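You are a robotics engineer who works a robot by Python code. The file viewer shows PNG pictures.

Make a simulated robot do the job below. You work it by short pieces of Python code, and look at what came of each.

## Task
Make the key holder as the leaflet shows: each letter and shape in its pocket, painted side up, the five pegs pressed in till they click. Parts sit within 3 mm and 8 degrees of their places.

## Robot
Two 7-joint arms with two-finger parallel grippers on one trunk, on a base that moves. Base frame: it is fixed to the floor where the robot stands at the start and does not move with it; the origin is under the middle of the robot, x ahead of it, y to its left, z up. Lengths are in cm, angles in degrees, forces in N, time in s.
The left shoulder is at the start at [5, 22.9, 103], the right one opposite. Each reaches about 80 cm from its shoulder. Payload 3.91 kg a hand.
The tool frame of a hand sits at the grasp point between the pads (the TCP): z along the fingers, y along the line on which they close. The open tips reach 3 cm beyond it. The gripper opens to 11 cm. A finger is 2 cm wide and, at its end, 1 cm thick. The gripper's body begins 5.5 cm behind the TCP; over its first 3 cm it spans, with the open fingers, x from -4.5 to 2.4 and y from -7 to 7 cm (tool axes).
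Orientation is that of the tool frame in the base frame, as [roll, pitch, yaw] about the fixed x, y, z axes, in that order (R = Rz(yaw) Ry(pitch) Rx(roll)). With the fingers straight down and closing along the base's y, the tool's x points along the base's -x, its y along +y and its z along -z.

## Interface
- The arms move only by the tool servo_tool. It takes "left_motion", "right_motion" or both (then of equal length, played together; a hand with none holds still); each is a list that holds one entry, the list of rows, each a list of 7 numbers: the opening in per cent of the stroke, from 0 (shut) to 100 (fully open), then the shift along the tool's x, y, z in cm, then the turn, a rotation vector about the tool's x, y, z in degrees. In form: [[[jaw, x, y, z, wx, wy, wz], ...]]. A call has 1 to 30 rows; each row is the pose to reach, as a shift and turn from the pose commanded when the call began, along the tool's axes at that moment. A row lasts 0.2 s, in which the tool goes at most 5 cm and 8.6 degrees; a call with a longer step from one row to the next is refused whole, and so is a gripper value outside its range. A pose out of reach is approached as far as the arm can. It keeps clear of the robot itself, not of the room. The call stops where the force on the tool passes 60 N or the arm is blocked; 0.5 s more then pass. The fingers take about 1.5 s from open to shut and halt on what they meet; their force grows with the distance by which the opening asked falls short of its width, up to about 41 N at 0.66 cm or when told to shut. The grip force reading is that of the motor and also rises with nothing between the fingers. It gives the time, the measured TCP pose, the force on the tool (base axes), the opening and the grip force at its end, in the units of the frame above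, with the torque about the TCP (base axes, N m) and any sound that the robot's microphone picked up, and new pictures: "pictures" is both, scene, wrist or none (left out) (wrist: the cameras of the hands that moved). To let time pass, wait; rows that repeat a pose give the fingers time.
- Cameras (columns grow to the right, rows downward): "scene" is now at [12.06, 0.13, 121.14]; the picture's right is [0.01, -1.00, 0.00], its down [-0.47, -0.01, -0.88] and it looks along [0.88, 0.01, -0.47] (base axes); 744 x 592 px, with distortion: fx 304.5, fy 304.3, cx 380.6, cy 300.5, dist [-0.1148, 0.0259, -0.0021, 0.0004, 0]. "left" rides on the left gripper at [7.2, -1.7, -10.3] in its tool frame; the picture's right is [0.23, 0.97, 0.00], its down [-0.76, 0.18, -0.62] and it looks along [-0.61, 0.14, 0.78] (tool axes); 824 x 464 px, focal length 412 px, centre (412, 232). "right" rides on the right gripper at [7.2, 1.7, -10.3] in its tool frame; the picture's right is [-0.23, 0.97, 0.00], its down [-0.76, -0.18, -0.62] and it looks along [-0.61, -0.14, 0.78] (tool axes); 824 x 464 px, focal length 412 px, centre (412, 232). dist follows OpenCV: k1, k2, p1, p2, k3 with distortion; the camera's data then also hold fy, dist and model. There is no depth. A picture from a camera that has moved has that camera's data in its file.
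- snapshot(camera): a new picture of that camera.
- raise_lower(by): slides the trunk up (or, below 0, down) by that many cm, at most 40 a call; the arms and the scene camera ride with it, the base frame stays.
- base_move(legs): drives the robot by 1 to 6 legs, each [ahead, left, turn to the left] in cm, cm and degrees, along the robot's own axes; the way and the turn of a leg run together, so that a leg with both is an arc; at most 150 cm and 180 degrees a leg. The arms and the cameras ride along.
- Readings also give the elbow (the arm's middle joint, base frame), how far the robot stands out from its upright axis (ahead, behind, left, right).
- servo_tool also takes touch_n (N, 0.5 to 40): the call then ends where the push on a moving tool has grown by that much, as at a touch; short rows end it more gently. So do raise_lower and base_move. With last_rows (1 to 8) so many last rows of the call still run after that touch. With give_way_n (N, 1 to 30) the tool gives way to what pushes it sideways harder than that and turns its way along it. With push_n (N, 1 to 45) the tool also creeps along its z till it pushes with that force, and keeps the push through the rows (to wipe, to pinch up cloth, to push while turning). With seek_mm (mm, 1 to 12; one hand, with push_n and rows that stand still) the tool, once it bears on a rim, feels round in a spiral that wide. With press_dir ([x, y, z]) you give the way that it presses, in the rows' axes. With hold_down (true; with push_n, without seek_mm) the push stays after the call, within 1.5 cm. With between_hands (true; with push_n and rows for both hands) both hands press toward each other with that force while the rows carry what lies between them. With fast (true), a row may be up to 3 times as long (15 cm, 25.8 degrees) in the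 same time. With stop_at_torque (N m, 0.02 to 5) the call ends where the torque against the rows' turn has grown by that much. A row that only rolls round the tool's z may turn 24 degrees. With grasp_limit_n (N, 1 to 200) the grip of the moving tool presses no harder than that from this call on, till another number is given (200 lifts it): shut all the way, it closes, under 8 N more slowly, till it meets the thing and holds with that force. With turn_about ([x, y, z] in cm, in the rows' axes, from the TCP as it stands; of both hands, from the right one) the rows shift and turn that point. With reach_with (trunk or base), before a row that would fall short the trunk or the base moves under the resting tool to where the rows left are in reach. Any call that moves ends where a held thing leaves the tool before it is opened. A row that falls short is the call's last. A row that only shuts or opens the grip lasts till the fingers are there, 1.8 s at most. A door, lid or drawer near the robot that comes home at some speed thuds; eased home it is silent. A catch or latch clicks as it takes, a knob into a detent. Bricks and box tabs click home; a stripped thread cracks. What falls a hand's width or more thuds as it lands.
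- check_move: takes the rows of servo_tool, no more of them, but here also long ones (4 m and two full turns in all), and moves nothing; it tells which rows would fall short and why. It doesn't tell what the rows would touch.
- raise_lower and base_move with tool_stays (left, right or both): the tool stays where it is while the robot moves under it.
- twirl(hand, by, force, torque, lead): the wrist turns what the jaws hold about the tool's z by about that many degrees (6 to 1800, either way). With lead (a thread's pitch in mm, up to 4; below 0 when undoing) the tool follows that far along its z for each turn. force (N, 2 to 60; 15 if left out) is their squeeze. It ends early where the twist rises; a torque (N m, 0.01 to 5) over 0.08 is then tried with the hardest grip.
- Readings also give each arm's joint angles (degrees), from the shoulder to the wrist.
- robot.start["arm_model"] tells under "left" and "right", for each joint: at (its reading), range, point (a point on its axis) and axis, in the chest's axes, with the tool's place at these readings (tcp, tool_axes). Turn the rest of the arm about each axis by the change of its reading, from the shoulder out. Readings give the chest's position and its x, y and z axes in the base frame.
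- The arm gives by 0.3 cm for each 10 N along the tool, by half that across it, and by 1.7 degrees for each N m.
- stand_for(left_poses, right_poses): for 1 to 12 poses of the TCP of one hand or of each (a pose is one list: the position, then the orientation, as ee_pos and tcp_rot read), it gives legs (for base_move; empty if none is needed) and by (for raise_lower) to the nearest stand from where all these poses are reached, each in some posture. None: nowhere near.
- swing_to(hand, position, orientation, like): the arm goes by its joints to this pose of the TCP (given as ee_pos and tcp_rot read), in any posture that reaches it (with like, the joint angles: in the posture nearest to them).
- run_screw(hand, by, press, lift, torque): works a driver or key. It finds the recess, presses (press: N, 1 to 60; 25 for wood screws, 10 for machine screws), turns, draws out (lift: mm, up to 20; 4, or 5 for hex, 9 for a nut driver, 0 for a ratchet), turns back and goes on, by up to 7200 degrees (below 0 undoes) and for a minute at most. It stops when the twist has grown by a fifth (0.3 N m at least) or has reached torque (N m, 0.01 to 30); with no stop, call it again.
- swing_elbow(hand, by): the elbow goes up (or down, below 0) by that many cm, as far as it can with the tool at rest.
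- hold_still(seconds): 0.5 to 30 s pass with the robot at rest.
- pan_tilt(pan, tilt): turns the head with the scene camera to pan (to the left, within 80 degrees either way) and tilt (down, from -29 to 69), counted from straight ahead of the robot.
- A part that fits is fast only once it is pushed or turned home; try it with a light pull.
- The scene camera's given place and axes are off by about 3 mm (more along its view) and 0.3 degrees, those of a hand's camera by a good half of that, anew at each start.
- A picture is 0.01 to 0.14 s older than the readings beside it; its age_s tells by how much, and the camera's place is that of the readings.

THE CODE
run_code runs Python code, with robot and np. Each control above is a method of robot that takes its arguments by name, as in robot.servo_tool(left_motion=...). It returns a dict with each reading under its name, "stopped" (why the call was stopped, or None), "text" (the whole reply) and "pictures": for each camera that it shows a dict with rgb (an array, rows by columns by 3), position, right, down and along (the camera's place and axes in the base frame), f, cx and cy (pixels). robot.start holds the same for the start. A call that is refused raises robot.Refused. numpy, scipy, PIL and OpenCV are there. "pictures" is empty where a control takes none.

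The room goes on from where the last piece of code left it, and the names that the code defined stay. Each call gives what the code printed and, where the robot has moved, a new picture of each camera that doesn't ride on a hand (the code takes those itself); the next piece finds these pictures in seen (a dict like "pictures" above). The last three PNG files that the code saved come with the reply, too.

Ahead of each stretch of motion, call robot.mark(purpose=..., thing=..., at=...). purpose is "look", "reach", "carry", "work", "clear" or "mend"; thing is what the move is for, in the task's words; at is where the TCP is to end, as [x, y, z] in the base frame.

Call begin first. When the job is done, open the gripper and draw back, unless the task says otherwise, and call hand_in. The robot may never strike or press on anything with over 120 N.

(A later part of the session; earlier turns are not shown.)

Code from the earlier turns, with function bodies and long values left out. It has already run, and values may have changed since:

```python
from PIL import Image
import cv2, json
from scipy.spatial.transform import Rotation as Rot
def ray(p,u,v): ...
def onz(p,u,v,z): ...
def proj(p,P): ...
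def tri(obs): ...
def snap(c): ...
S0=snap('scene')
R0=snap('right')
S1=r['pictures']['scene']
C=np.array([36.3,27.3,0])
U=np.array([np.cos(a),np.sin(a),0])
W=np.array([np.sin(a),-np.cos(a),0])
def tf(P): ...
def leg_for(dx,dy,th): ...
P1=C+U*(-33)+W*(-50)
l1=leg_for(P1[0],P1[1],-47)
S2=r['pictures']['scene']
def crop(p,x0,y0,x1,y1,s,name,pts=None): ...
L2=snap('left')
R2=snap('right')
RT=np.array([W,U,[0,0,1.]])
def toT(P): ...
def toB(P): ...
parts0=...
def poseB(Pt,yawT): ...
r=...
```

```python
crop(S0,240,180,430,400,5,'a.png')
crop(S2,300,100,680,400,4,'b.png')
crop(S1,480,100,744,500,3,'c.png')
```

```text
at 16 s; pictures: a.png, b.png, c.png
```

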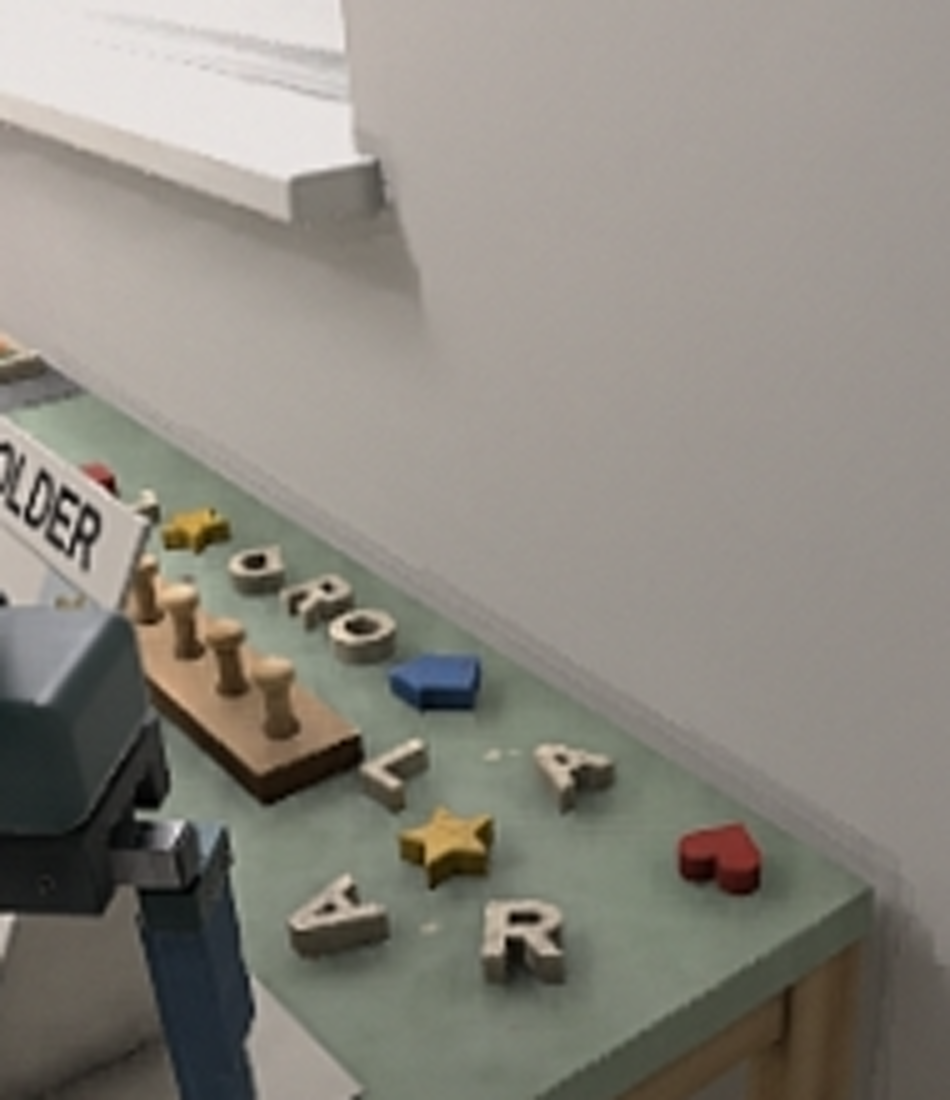

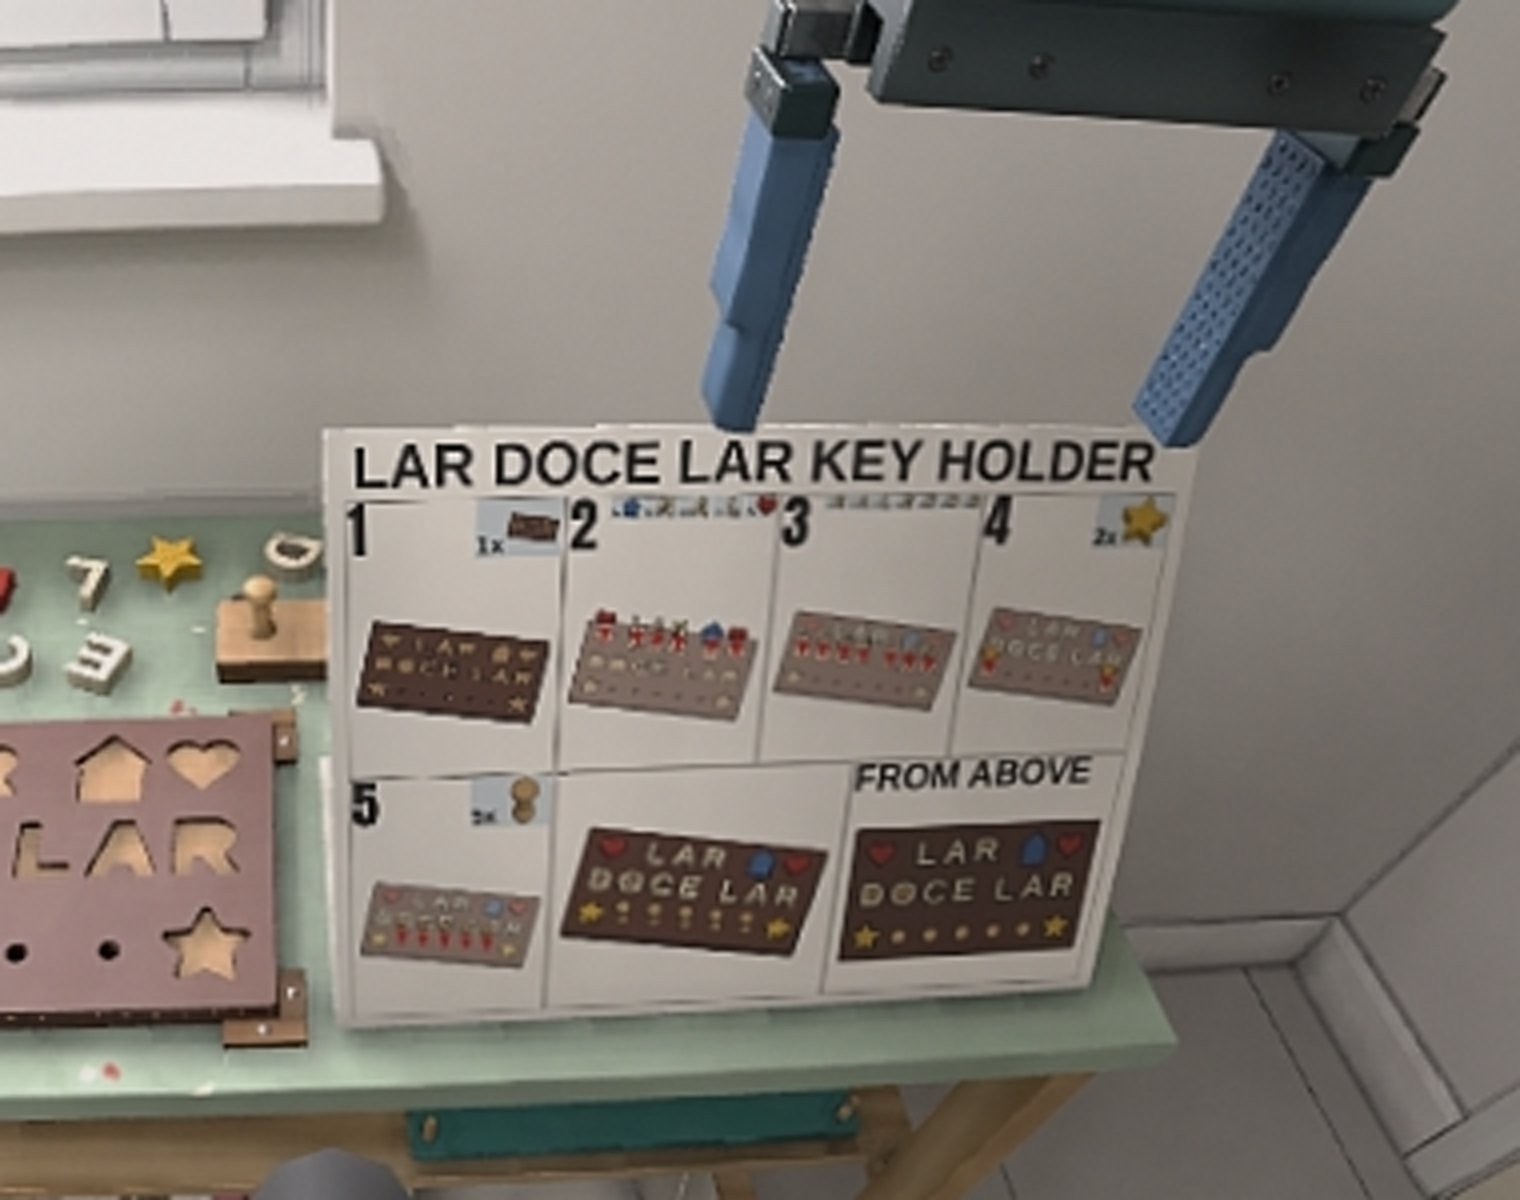

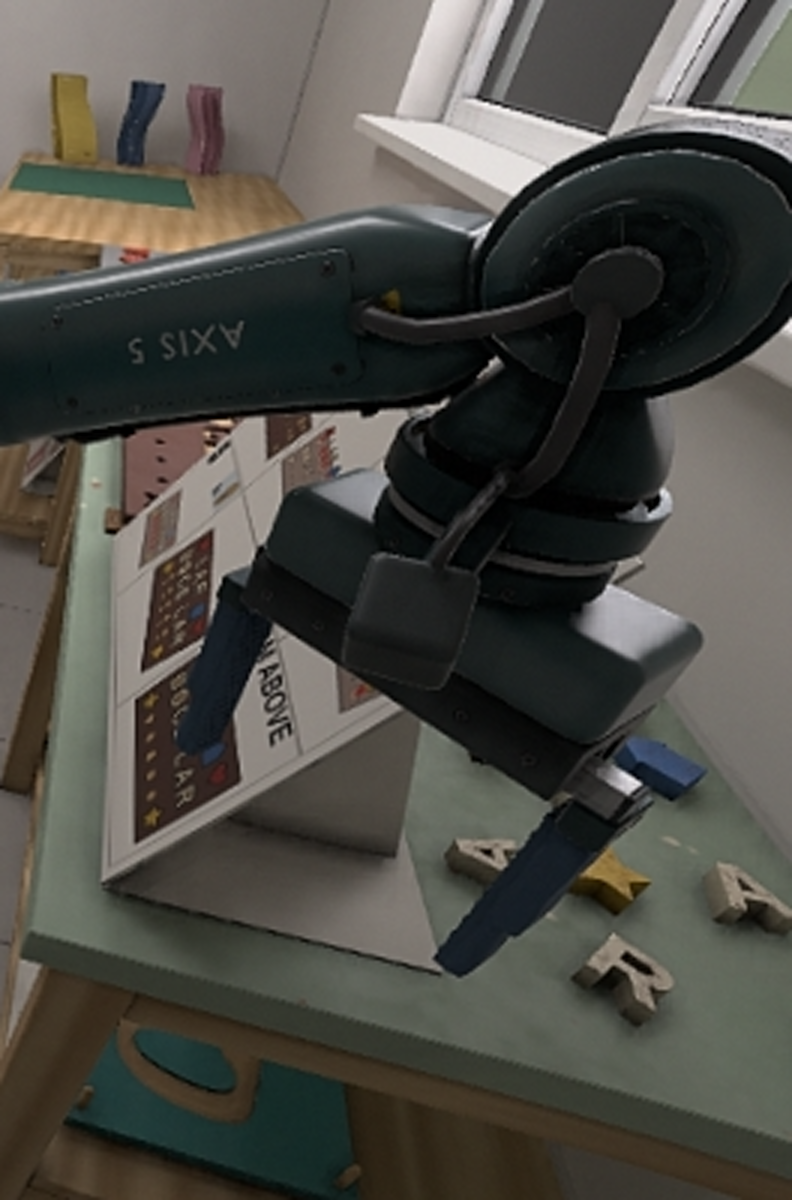

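```python
def A0(x,y): return (S0,240+(x+.5)/5-.5,180+(y+.5)/5-.5)
def B2(x,y): return (S2,300+(x+.5)/4-.5,100+(y+.5)/4-.5)
def C1(x,y): return (S1,480+(x+.5)/3-.5,100+(y+.5)/3-.5)
def tT(*o):
    X,e=tri(o); return toT(X).round(2),np.round(e,2)
print('sill front top',tT(A0(290,180),B2(382,184)))
print('sill front bot',tT(A0(290,222),B2(380,222)))
print('sill back top',tT(A0(378,157),B2(375,141)))
print('reveal',tT(A0(356,152),B2(333,138)))
print('leaflet top right',tT(A0(153,524),B2(1203,424)))
print('leaflet bottom right',tT((S0,218,451),B2(1086,987),C1(103,883)))
print('table corner',tT(B2(1176,1040),C1(24,935),(S0,206,486)))
print('star2',tT(A0(196,526),B2(169,560)),'D',tT(A0(256,560),B2(293,549)))
print('wall floor', toT(onz(*B2(1240,968),0)),toT(onz(*B2(1325,962),0)),toT(onz(*B2(1410,1160),0)))
o,d=ray(*B2(322,428));o=toT(o);d=RT@d
print('leaflet top left',o+d*(102.8-o[2])/d[2])
for x,y in [(338,1028),(322,758)]: print(toT(onz(*B2(x,y),76.7)))
for x,y in [(398,855),(232,820),(440,972)]: print(toT(onz(*C1(x,y),76.7)))
for x,y in [(80,395),(400,590),(872,886),(265,800),(362,765)]: print(toT(onz(*A0(x,y),76.4)))
print('board corners')
for a_,b_ in [((368.5,350.5),(245,21)),((368,278.5),(254,202))]:
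    print(tT((S2,*a_),(L2,*b_)))
```

```text
sill front top (array([ 43.35,  42.46, 102.92]), array([0.09, 0.09]))
sill front bot (array([ 43.12,  42.52, 100.64]), array([0.02, 0.02]))
sill back top (array([ 49.13,  42.51, 103.28]), array([0.15, 0.15]))
reveal (array([ 49.22,  45.11, 103.33]), array([0.02, 0.02]))
leaflet top right (array([ 18.37,   4.57, 102.6 ]), array([0.08, 0.08]))
leaflet bottom right (array([ 3.45,  4.63, 76.45]), array([0.19, 0.18, 0.09]))
table corner (array([-0.16,  0.13, 75.66]), array([0.17, 0.35, 0.19]))
star2 (array([40.56, 57.08, 77.44]), array([0.07, 0.07])) D (array([40.65, 48.17, 78.07]), array([0.05, 0.05]))
wall floor [ 48.489142   -78.49202302   0.        ] [ 48.62594934 -91.94304292   0.        ] [ 19.76319461 -87.29855961   0.        ]
leaflet top left [ 17.61098736  46.81339343 102.8       ]
[ 2.62447313 46.49847926 76.7       ]
[21.63584993 46.70971198 76.7       ]
[21.3461559  13.03290076 76.7       ]
[11.1428103  12.54796577 76.7       ]
[22.05946219  4.44746242 76.7       ]
[46.06077606 92.27039356 76.4       ]
[47.05060164 41.14811745 76.4       ]
[47.07157706  0.31503563 76.4       ]
[29.20104383 25.71344493 76.4       ]
[34.64227499 25.18961378 76.4       ]
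board corners
(array([ 3.26, 49.79, 78.13]), array([0.12, 0.12]))
(array([25.22, 49.63, 77.07]), array([0.15, 0.15]))
at 16 s; pictures: none, as the robot has not moved
```

```python
def projT(p,P):
    P=np.atleast_2d(np.array(P,float)); return proj(p,P@RT+C)
def rect(p,z,w0,w1,u0,u1,s=30,grid=True):
    # picture: up = +w (depth), left = +u
    H=int(round((w1-w0)*s));Wd=int(round((u1-u0)*s))
    ww,uu=np.meshgrid(w1-(np.arange(H)+.5)/s,u1-(np.arange(Wd)+.5)/s,indexing='ij')
    q=projT(p,np.stack([ww.ravel(),uu.ravel(),np.full(ww.size,z)],1)).astype(np.float32).reshape(H,Wd,2)
    im=cv2.remap(p['rgb'],q[...,0],q[...,1],cv2.INTER_CUBIC)
    if grid:
        st=5 if s<50 else 1
        for w in np.arange(np.ceil(w0/st)*st,w1,st):
            y=int((w1-w)*s);cv2.line(im,(0,y),(12,y),(0,0,255),1);cv2.putText(im,'%g'%w,(14,y+4),0,.4,(0,0,255),1)
        for u in np.arange(np.ceil(u0/st)*st,u1,st):
            x=int((u1-u)*s);cv2.line(im,(x,0),(x,12),(0,0,255),1);cv2.putText(im,'%g'%u,(x-8,24),0,.4,(0,0,255),1)
    return im
def save(im,n): Image.fromarray(im).save(n)
save(rect(S0,77.8,20,48,0,62,22),'a.png')
save(rect(S2,77.8,0,48,44,92,25),'b.png')
save(rect(L2,77.8,0,40,44,92,28),'c.png')
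```

```text
at 16 s; pictures: a.png, b.png, c.png
```

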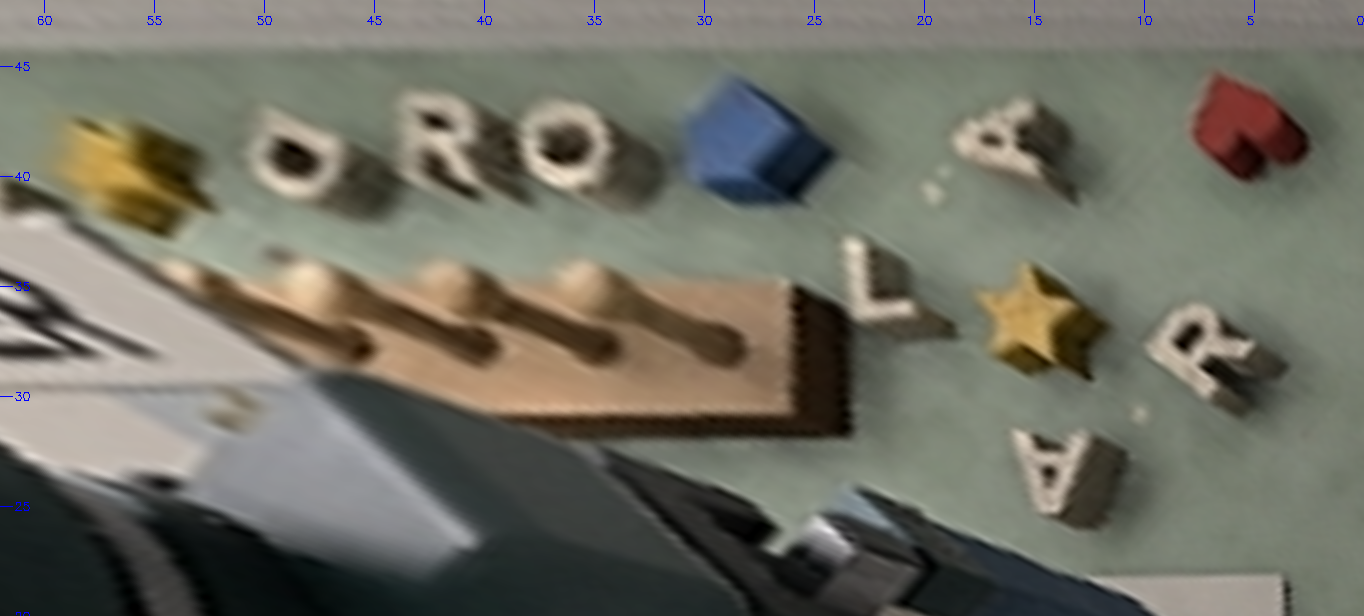

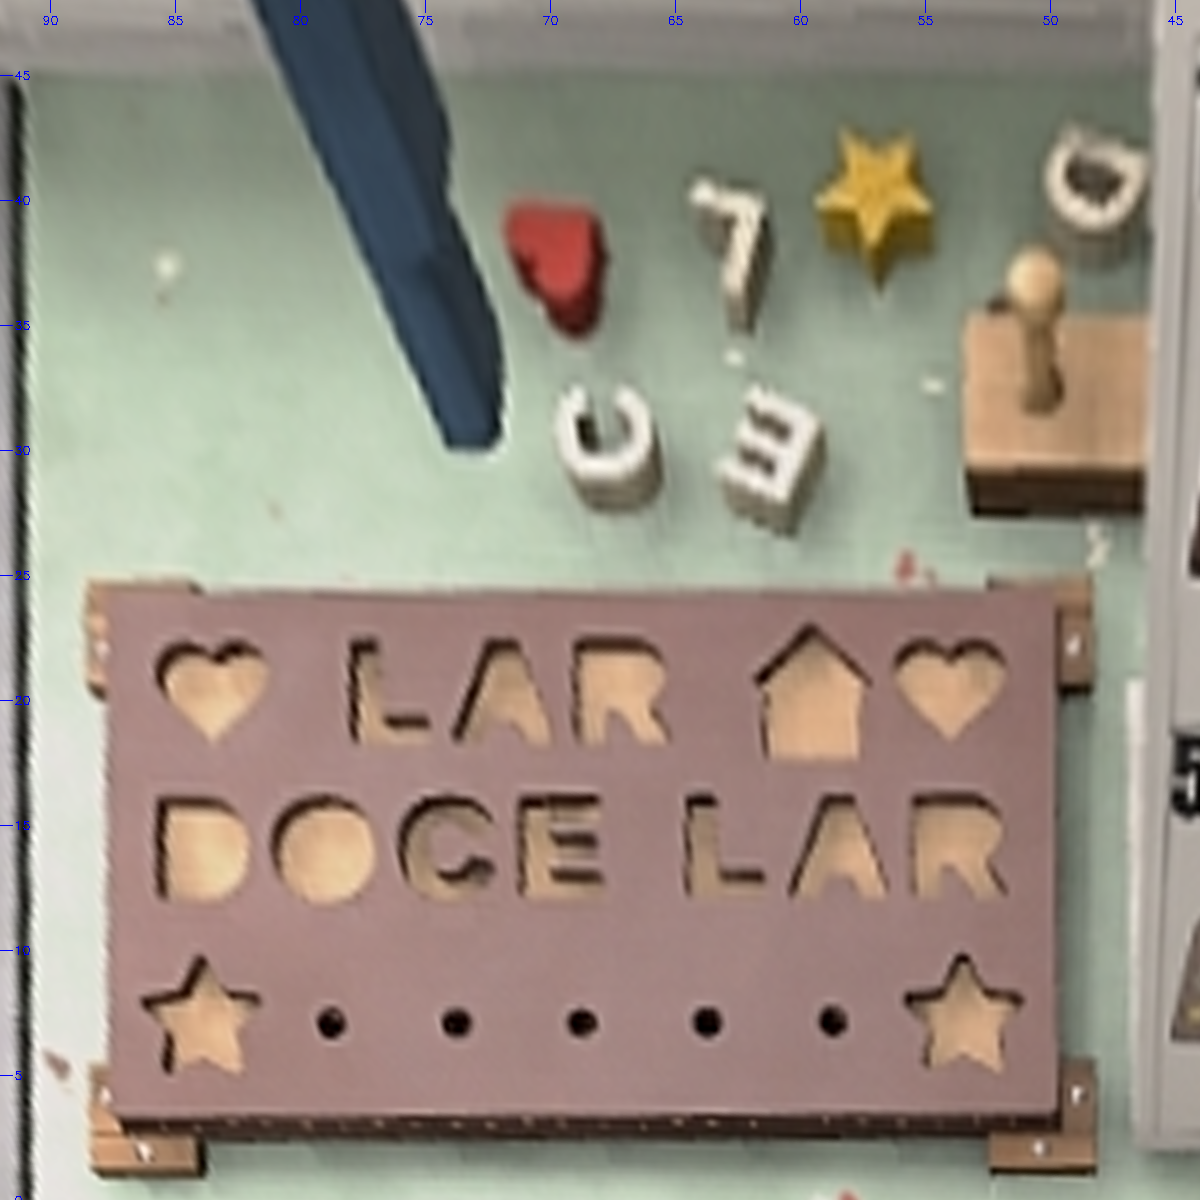

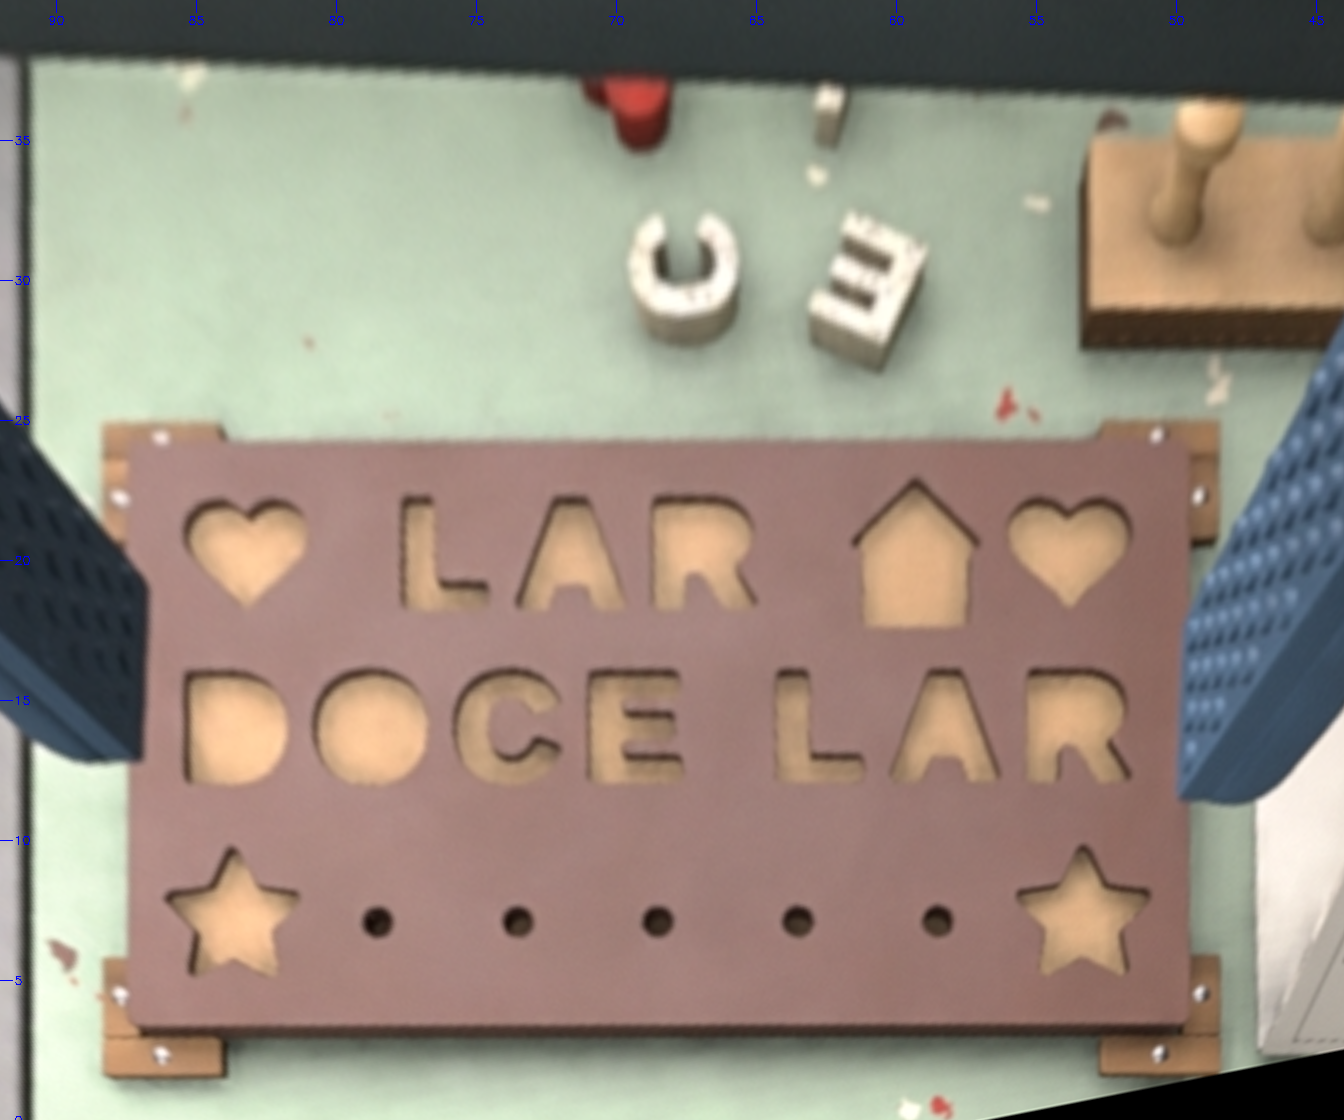

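```python
import time
for P in [(47,45,80),(50,45,80),(53,45,80),(56,45,80),(50,70,80),(53,70,80),(50,20,80),(50,100,80),(53,100,80)]:
    for key in ['right_poses']:
        t=time.time()
        try:
            r=robot.stand_for(**{key:[poseB(P,0)]}); print(P,key,r['text'].replace('\n',' '),round(time.time()-t,1))
        except Exception as e: print(P,key,e)
import os; print(os.cpu_count())
crop(S2,470,0,720,230,5,'a.png');crop(S0,460,60,744,380,4,'b.png');crop(S0,110,170,310,430,5,'c.png')
```

```text
(47, 45, 80) right_poses legs: [[15.0, -7.5, 0.0], [0.0, 0.0, 90.0]] by: -20.0 0.5
(50, 45, 80) right_poses legs: [[15.0, -7.5, 0.0], [0.0, 0.0, 90.0]] by: -20.0 0.4
(53, 45, 80) right_poses legs: [[15.0, -7.5, 0.0], [0.0, 0.0, 90.0]] by: -20.0 0.5
(56, 45, 80) right_poses legs: [[15.0, -7.5, 0.0], [0.0, 0.0, 90.0]] by: -20.0 0.4
(50, 70, 80) right_poses legs: None by: None 0.5
(53, 70, 80) right_poses legs: None by: None 0.5
(50, 20, 80) right_poses legs: [[15.0, -15.0, 0.0], [0.0, 0.0, 60.0]] by: -20.0 0.5
(50, 100, 80) right_poses legs: None by: None 0.5
(53, 100, 80) right_poses legs: None by: None 0.4
2
at 16 s; pictures: scene, a.png, b.png, c.png
```

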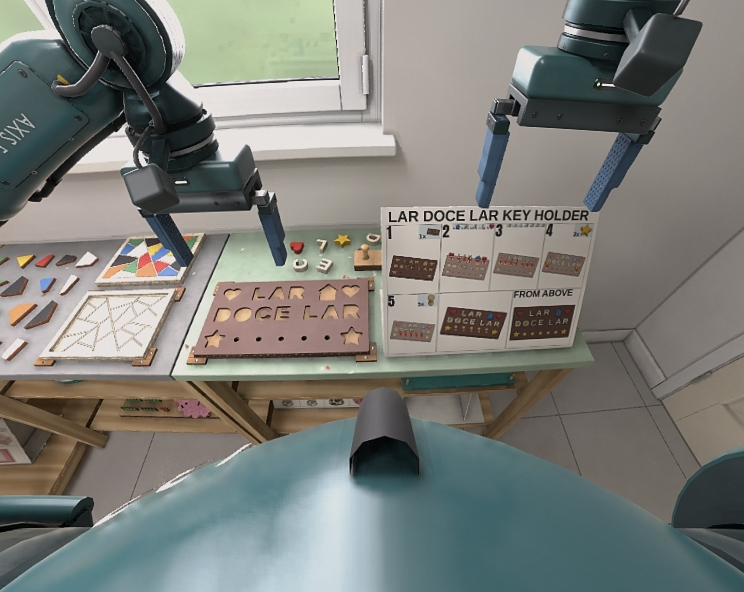

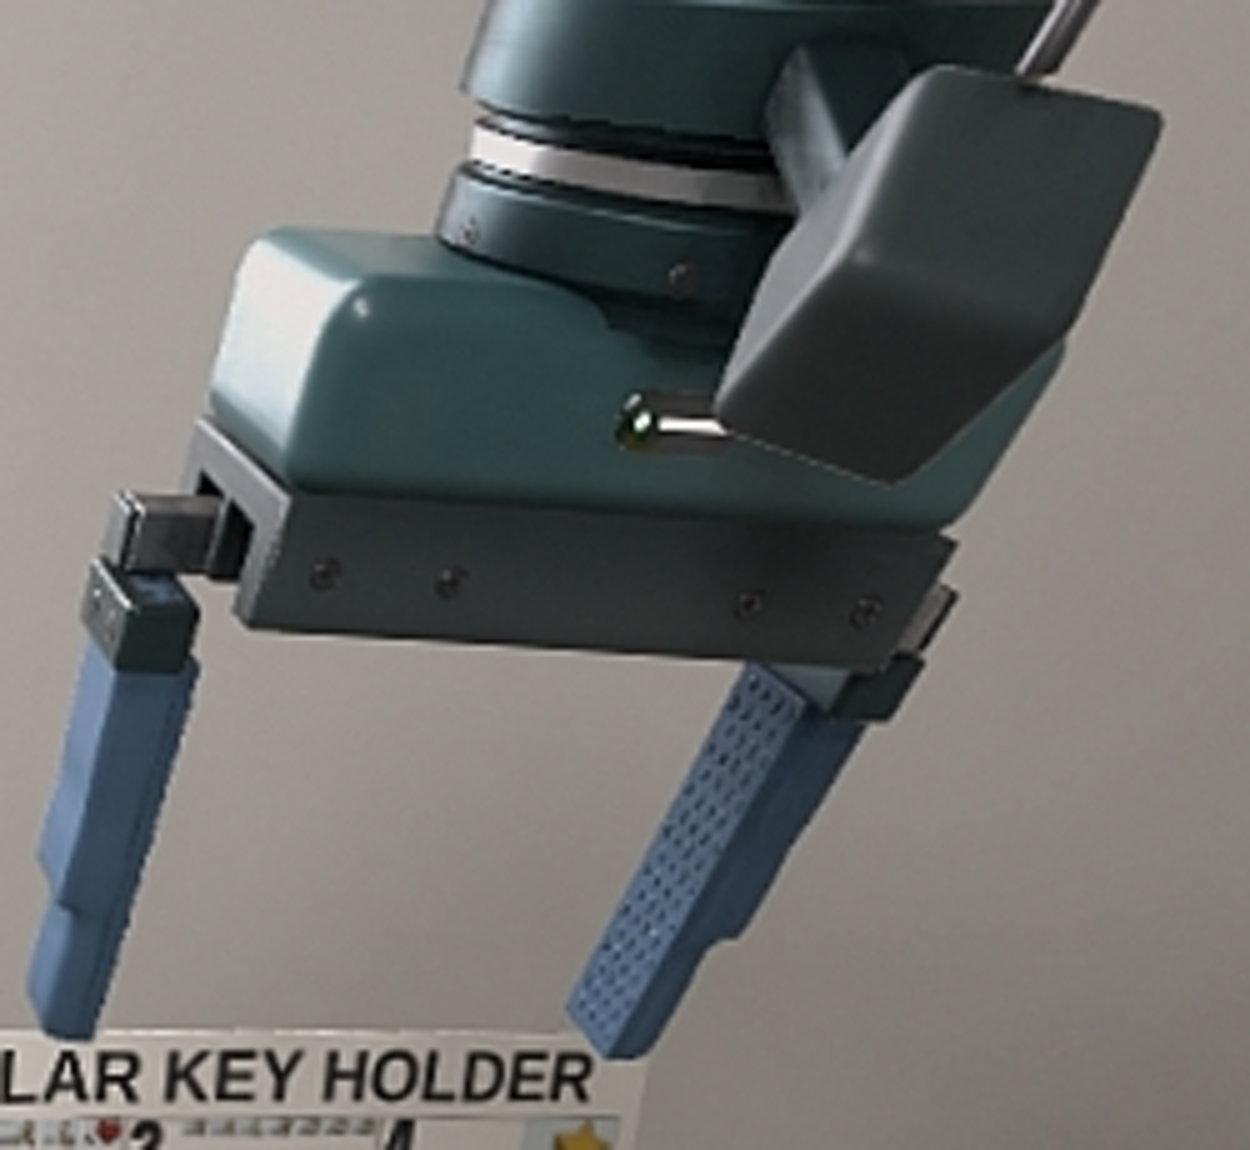

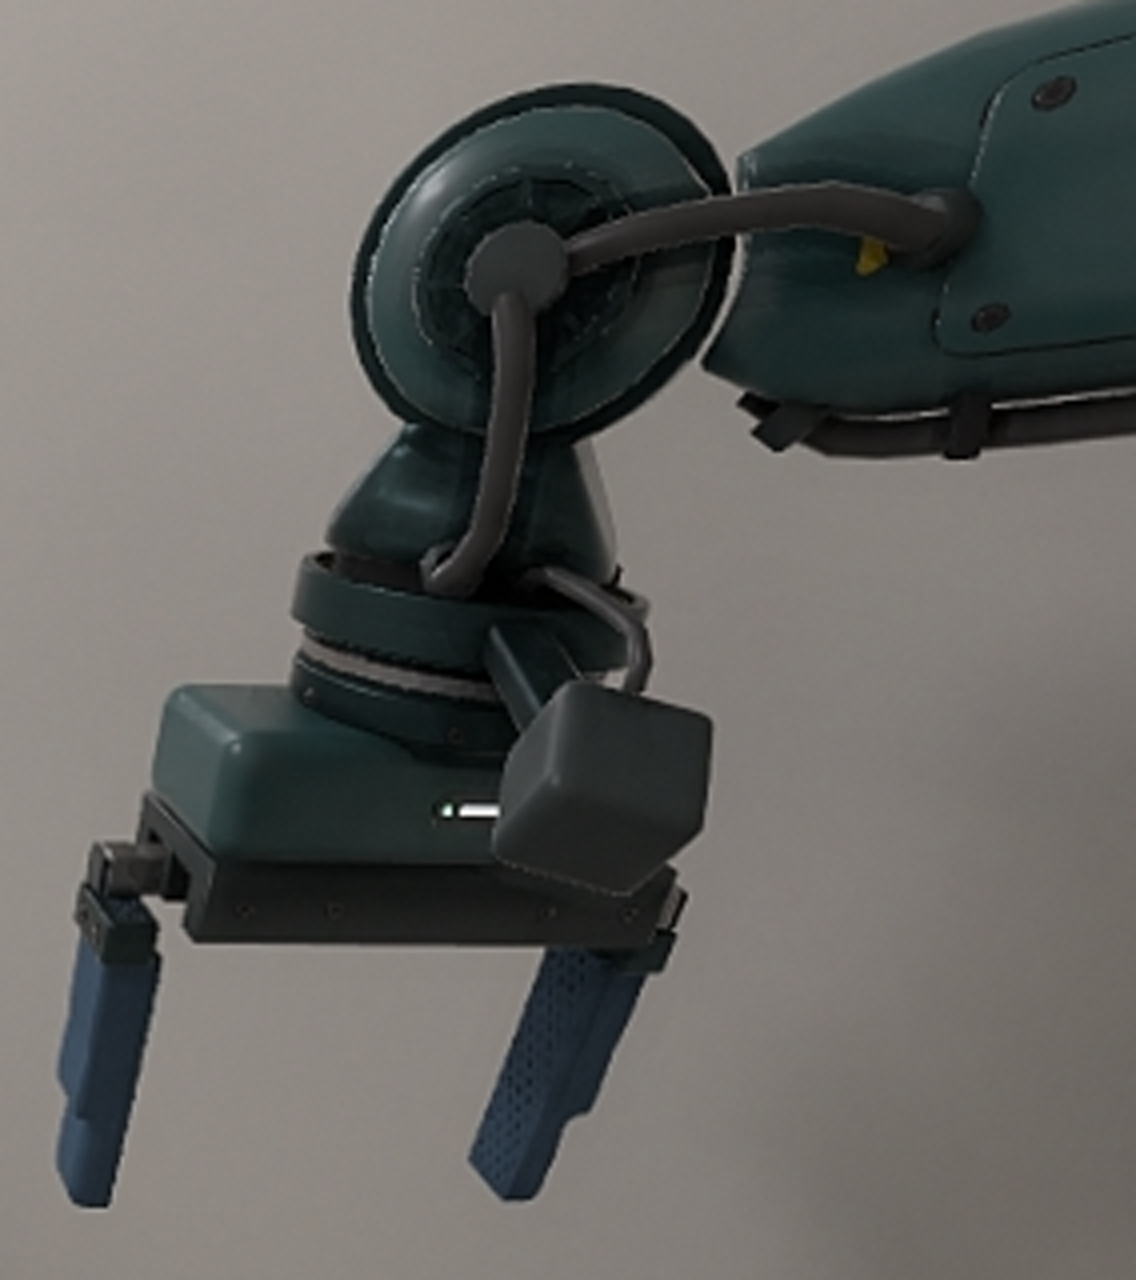

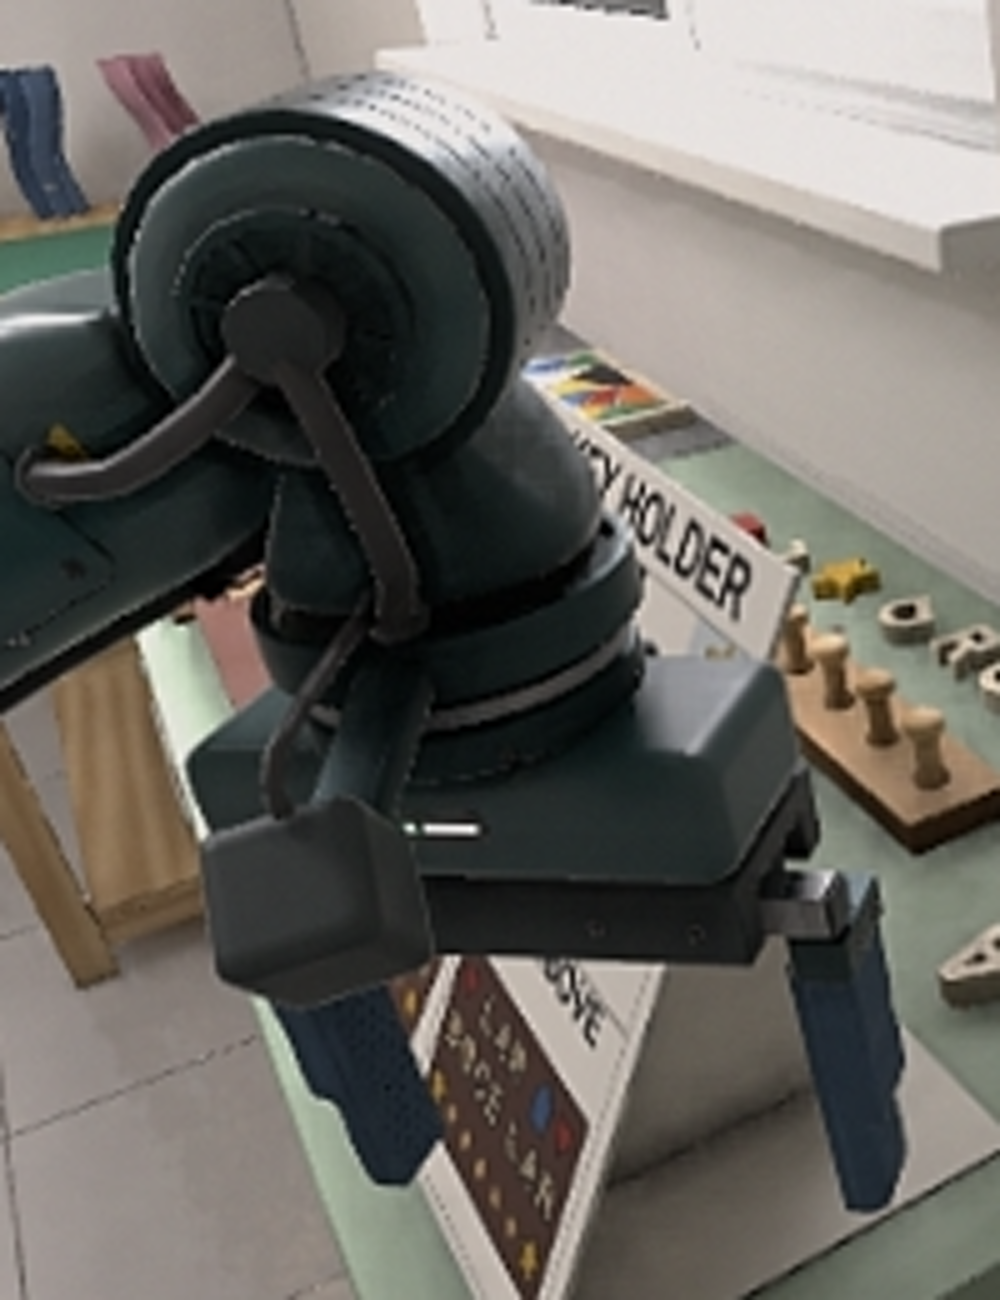

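```python
def poseM(r,h):
    M=np.eye(4);M[:3,:3]=Rot.from_euler('xyz',r[h+'_tcp_rot'],degrees=True).as_matrix();M[:3,3]=r[h+'_ee_pos'];return M
now=robot.snapshot(camera='scene')
print(now.keys())
M0=poseM(robot.start,'right')
def intool(p,M,u,v,x):
    o,d=ray(p,u,v);o=M[:3,:3].T@(o-M[:3,3]);d=M[:3,:3].T@d
    return (o+d*(x-o[0])/d[0]).round(2)
def b0(x,y): return (460+(x+.5)/4-.5,60+(y+.5)/4-.5)
def c0(x,y): return (110+(x+.5)/5-.5,170+(y+.5)/5-.5)
for n,uv,x in [('rail bl',(193,940),2.0),('rail br',(652,945),2.0),('green tl',(235,742),2.2),('flange l',(293,600),0),('flange r',(650,610),0),('wrist top',(590,85),0),('wrist left',(350,300),0),('wrist right',(735,240),0),('cam tr',(712,715),9.5),('cam bl',(492,860),7.5),('cam br',(630,895),7.5),('fore top',(1000,20),0),('fore bot',(1000,450),0),('finger L tip',(80,1205),1),('finger L tip2',(108,1205),1)]:
    print(n,intool(S0,M0,*b0(*uv),x))
M0l=poseM(robot.start,'left')
for n,uv,x in [('wrist face l',(112,270),3.5),('wrist face r',(515,320),3.5),('wrist back r',(570,250),-3.5),('green back r',(790,690),-2.4),('green front r',(715,760),2.2)]:
    print(n,intool(S0,M0l,*c0(*uv),x))
# finger tip corners from hand camera + head camera
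def tritool(obs,M):
    X,e=tri(obs);return (M[:3,:3].T@(X-M[:3,3])).round(2),np.round(e,2)
print(tritool([(S0,*b0(470,1158)),(R0,278,210)],M0))
print(tritool([(S0,*b0(505,1198)),(R0,255,169)],M0))
save(cv2.resize(R0['rgb'][60:350,100:780],None,fx=2,fy=2,interpolation=cv2.INTER_CUBIC),'a.png')
crop(S2,160,340,620,470,3,'b.png')
crop(S0,190,340,440,592,4,'c.png')
```

```text
dict_keys(['stopped', 'text', 'taken', 'pictures'])
rail bl [ 2.    5.32 -5.28]
rail br [ 2.   -6.07 -5.21]
green tl [ 2.2   5.38 -9.97]
flange l [  0.     3.69 -12.49]
flange r [  0.    -4.74 -12.58]
wrist top [  0.    -0.29 -22.36]
wrist left [  0.     3.67 -18.42]
wrist right [  0.    -4.12 -19.92]
cam tr [  9.5    1.35 -12.83]
cam bl [ 7.5   2.75 -9.61]
cam br [ 7.5  -0.14 -8.97]
fore top [ -0.    -7.77 -23.54]
fore bot [  0.   -11.74 -16.25]
finger L tip [1.   6.33 3.1 ]
finger L tip2 [1.   5.57 3.11]
wrist face l [  3.5    2.09 -19.93]
wrist face r [  3.5   -4.58 -18.97]
wrist back r [ -3.5   -1.9  -18.46]
green back r [-2.4  -5.24 -9.2 ]
green front r [  2.2   -5.58 -10.28]
(array([-0.71, -5.57,  2.99]), array([0.01, 0.01]))
(array([ 1.2 , -5.55,  2.94]), array([0.03, 0.03]))
at 16 s; pictures: a.png, b.png, c.png
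```

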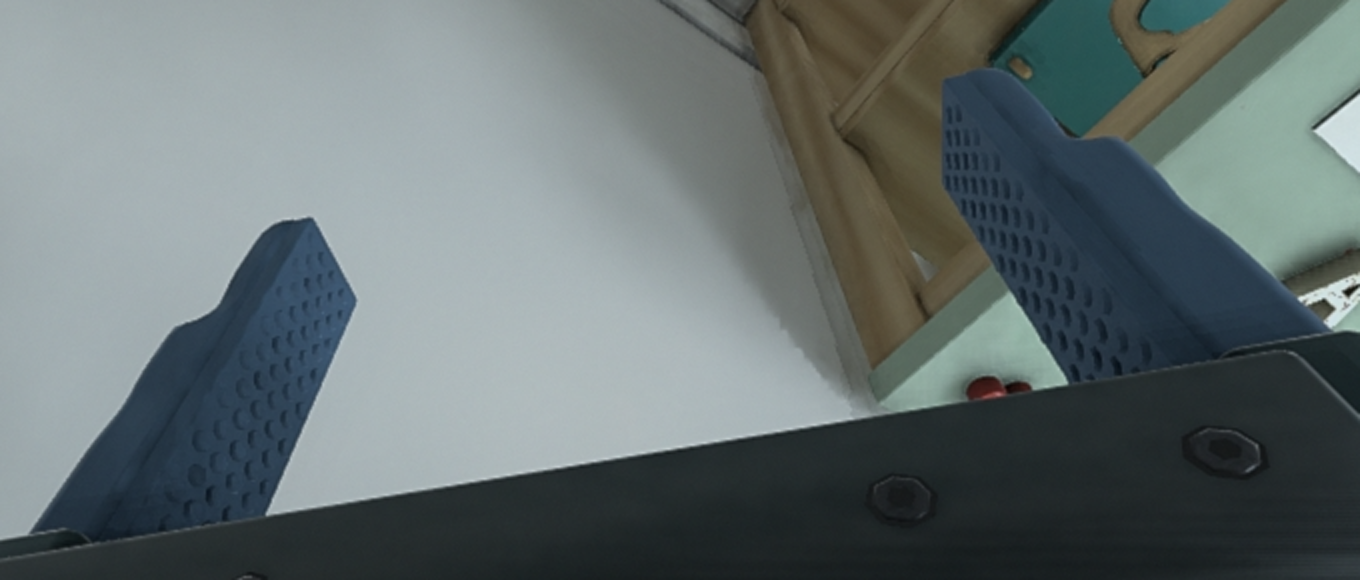

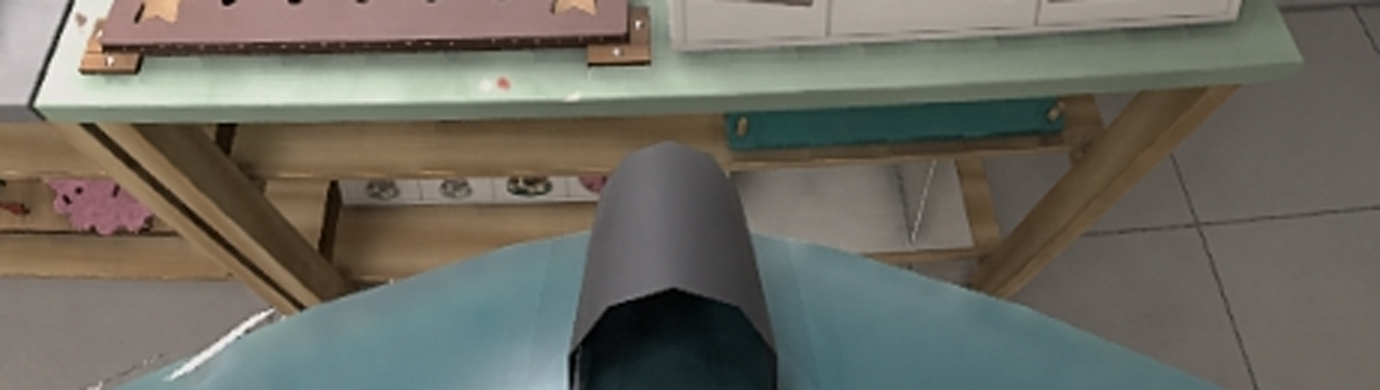

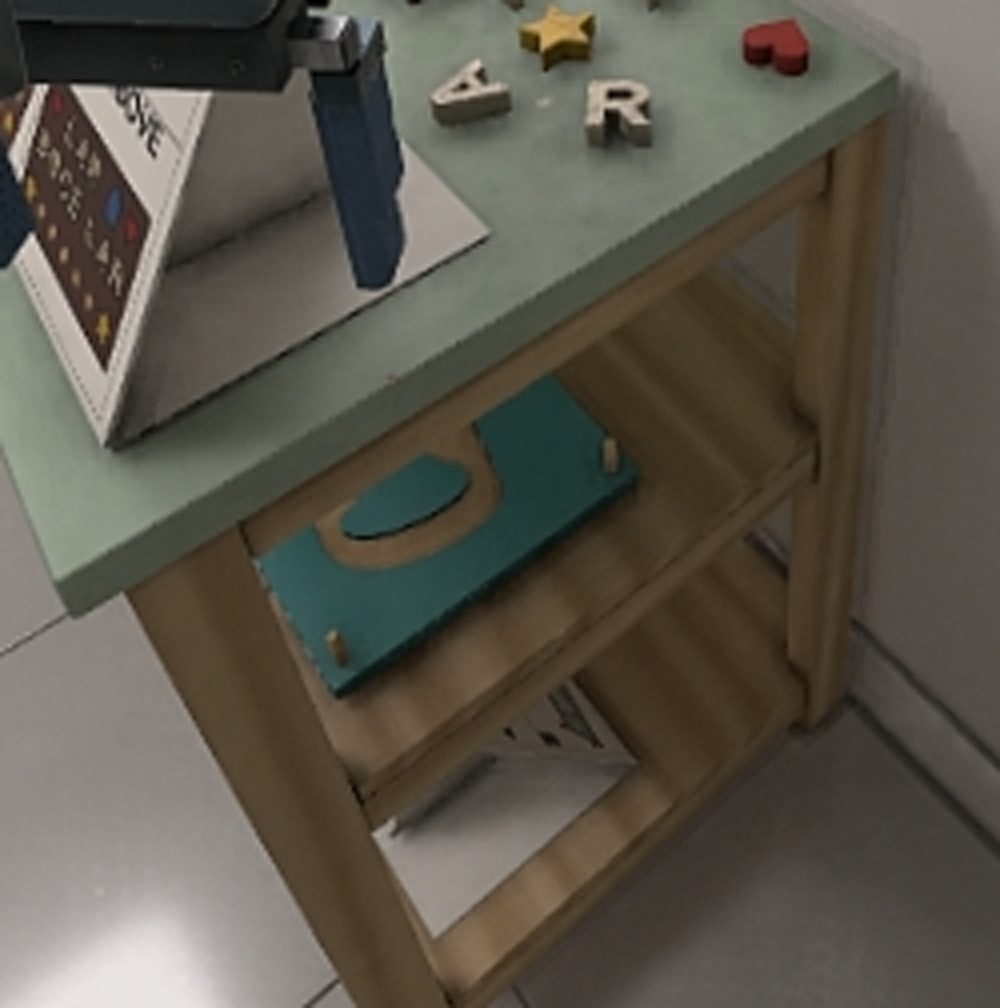

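```python
AM=robot.start['arm_model']
def rotm(ax,a): return Rot.from_rotvec(np.array(ax)/np.linalg.norm(ax)*np.radians(a)).as_matrix()
def fk_full(h,q):
    m=AM[h];T=np.eye(4);pts=[];axs=[]
    for i in range(7):
        p=np.array(m['point'][i]);a=np.array(m['axis'][i])
        pts.append(T[:3,:3]@p+T[:3,3]);axs.append(T[:3,:3]@a)
        R=rotm(a,q[i]-m['at'][i]);S=np.eye(4);S[:3,:3]=R;S[:3,3]=p-R@p;T=T@S
    M=np.eye(4);M[:3,:3]=T[:3,:3]@np.array(m['tool_axes']).T;M[:3,3]=T[:3,:3]@np.array(m['tcp'])+T[:3,3]
    return np.array(pts),np.array(axs),M
np.set_printoptions(suppress=True,precision=3,linewidth=160)
for h in ['left','right']:
    p,a,M=fk_full(h,np.zeros(7));print(h);print(np.hstack([p,a]));print(M)
```

```text
left
[[  5.     16.46    0.      0.     -1.      0.   ]
 [  5.     22.9     0.      1.      0.      0.   ]
 [  5.003  22.904  -9.298  -0.      0.      1.   ]
 [  7.008  22.894 -31.003   0.     -1.      0.   ]
 [  5.016  22.899 -40.6    -0.      0.      1.   ]
 [  5.022  22.892 -61.002  -0.     -1.      0.   ]
 [  5.023  22.892 -66.502  -0.      0.      1.   ]]
[[ -1.      0.      0.      5.024]
 [  0.      1.     -0.     22.889]
 [ -0.     -0.     -1.    -80.002]
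 [  0.      0.      0.      1.   ]]
right
[[  5.    -16.46    0.      0.     -1.      0.   ]
 [  5.    -22.9     0.     -1.      0.      0.   ]
 [  5.004 -22.904  -9.3    -0.      0.     -1.   ]
 [  6.995 -22.902 -30.999   0.     -1.     -0.   ]
 [  4.994 -22.904 -40.604  -0.      0.     -1.   ]
 [  4.991 -22.897 -61.001  -0.     -1.     -0.   ]
 [  4.992 -22.907 -66.501  -0.      0.     -1.   ]]
[[ -1.      0.     -0.      4.995]
 [  0.      1.      0.    -22.908]
 [  0.      0.     -1.    -80.001]
 [  0.      0.      0.      1.   ]]
at 16 s; pictures: none, as the robot has not moved
```

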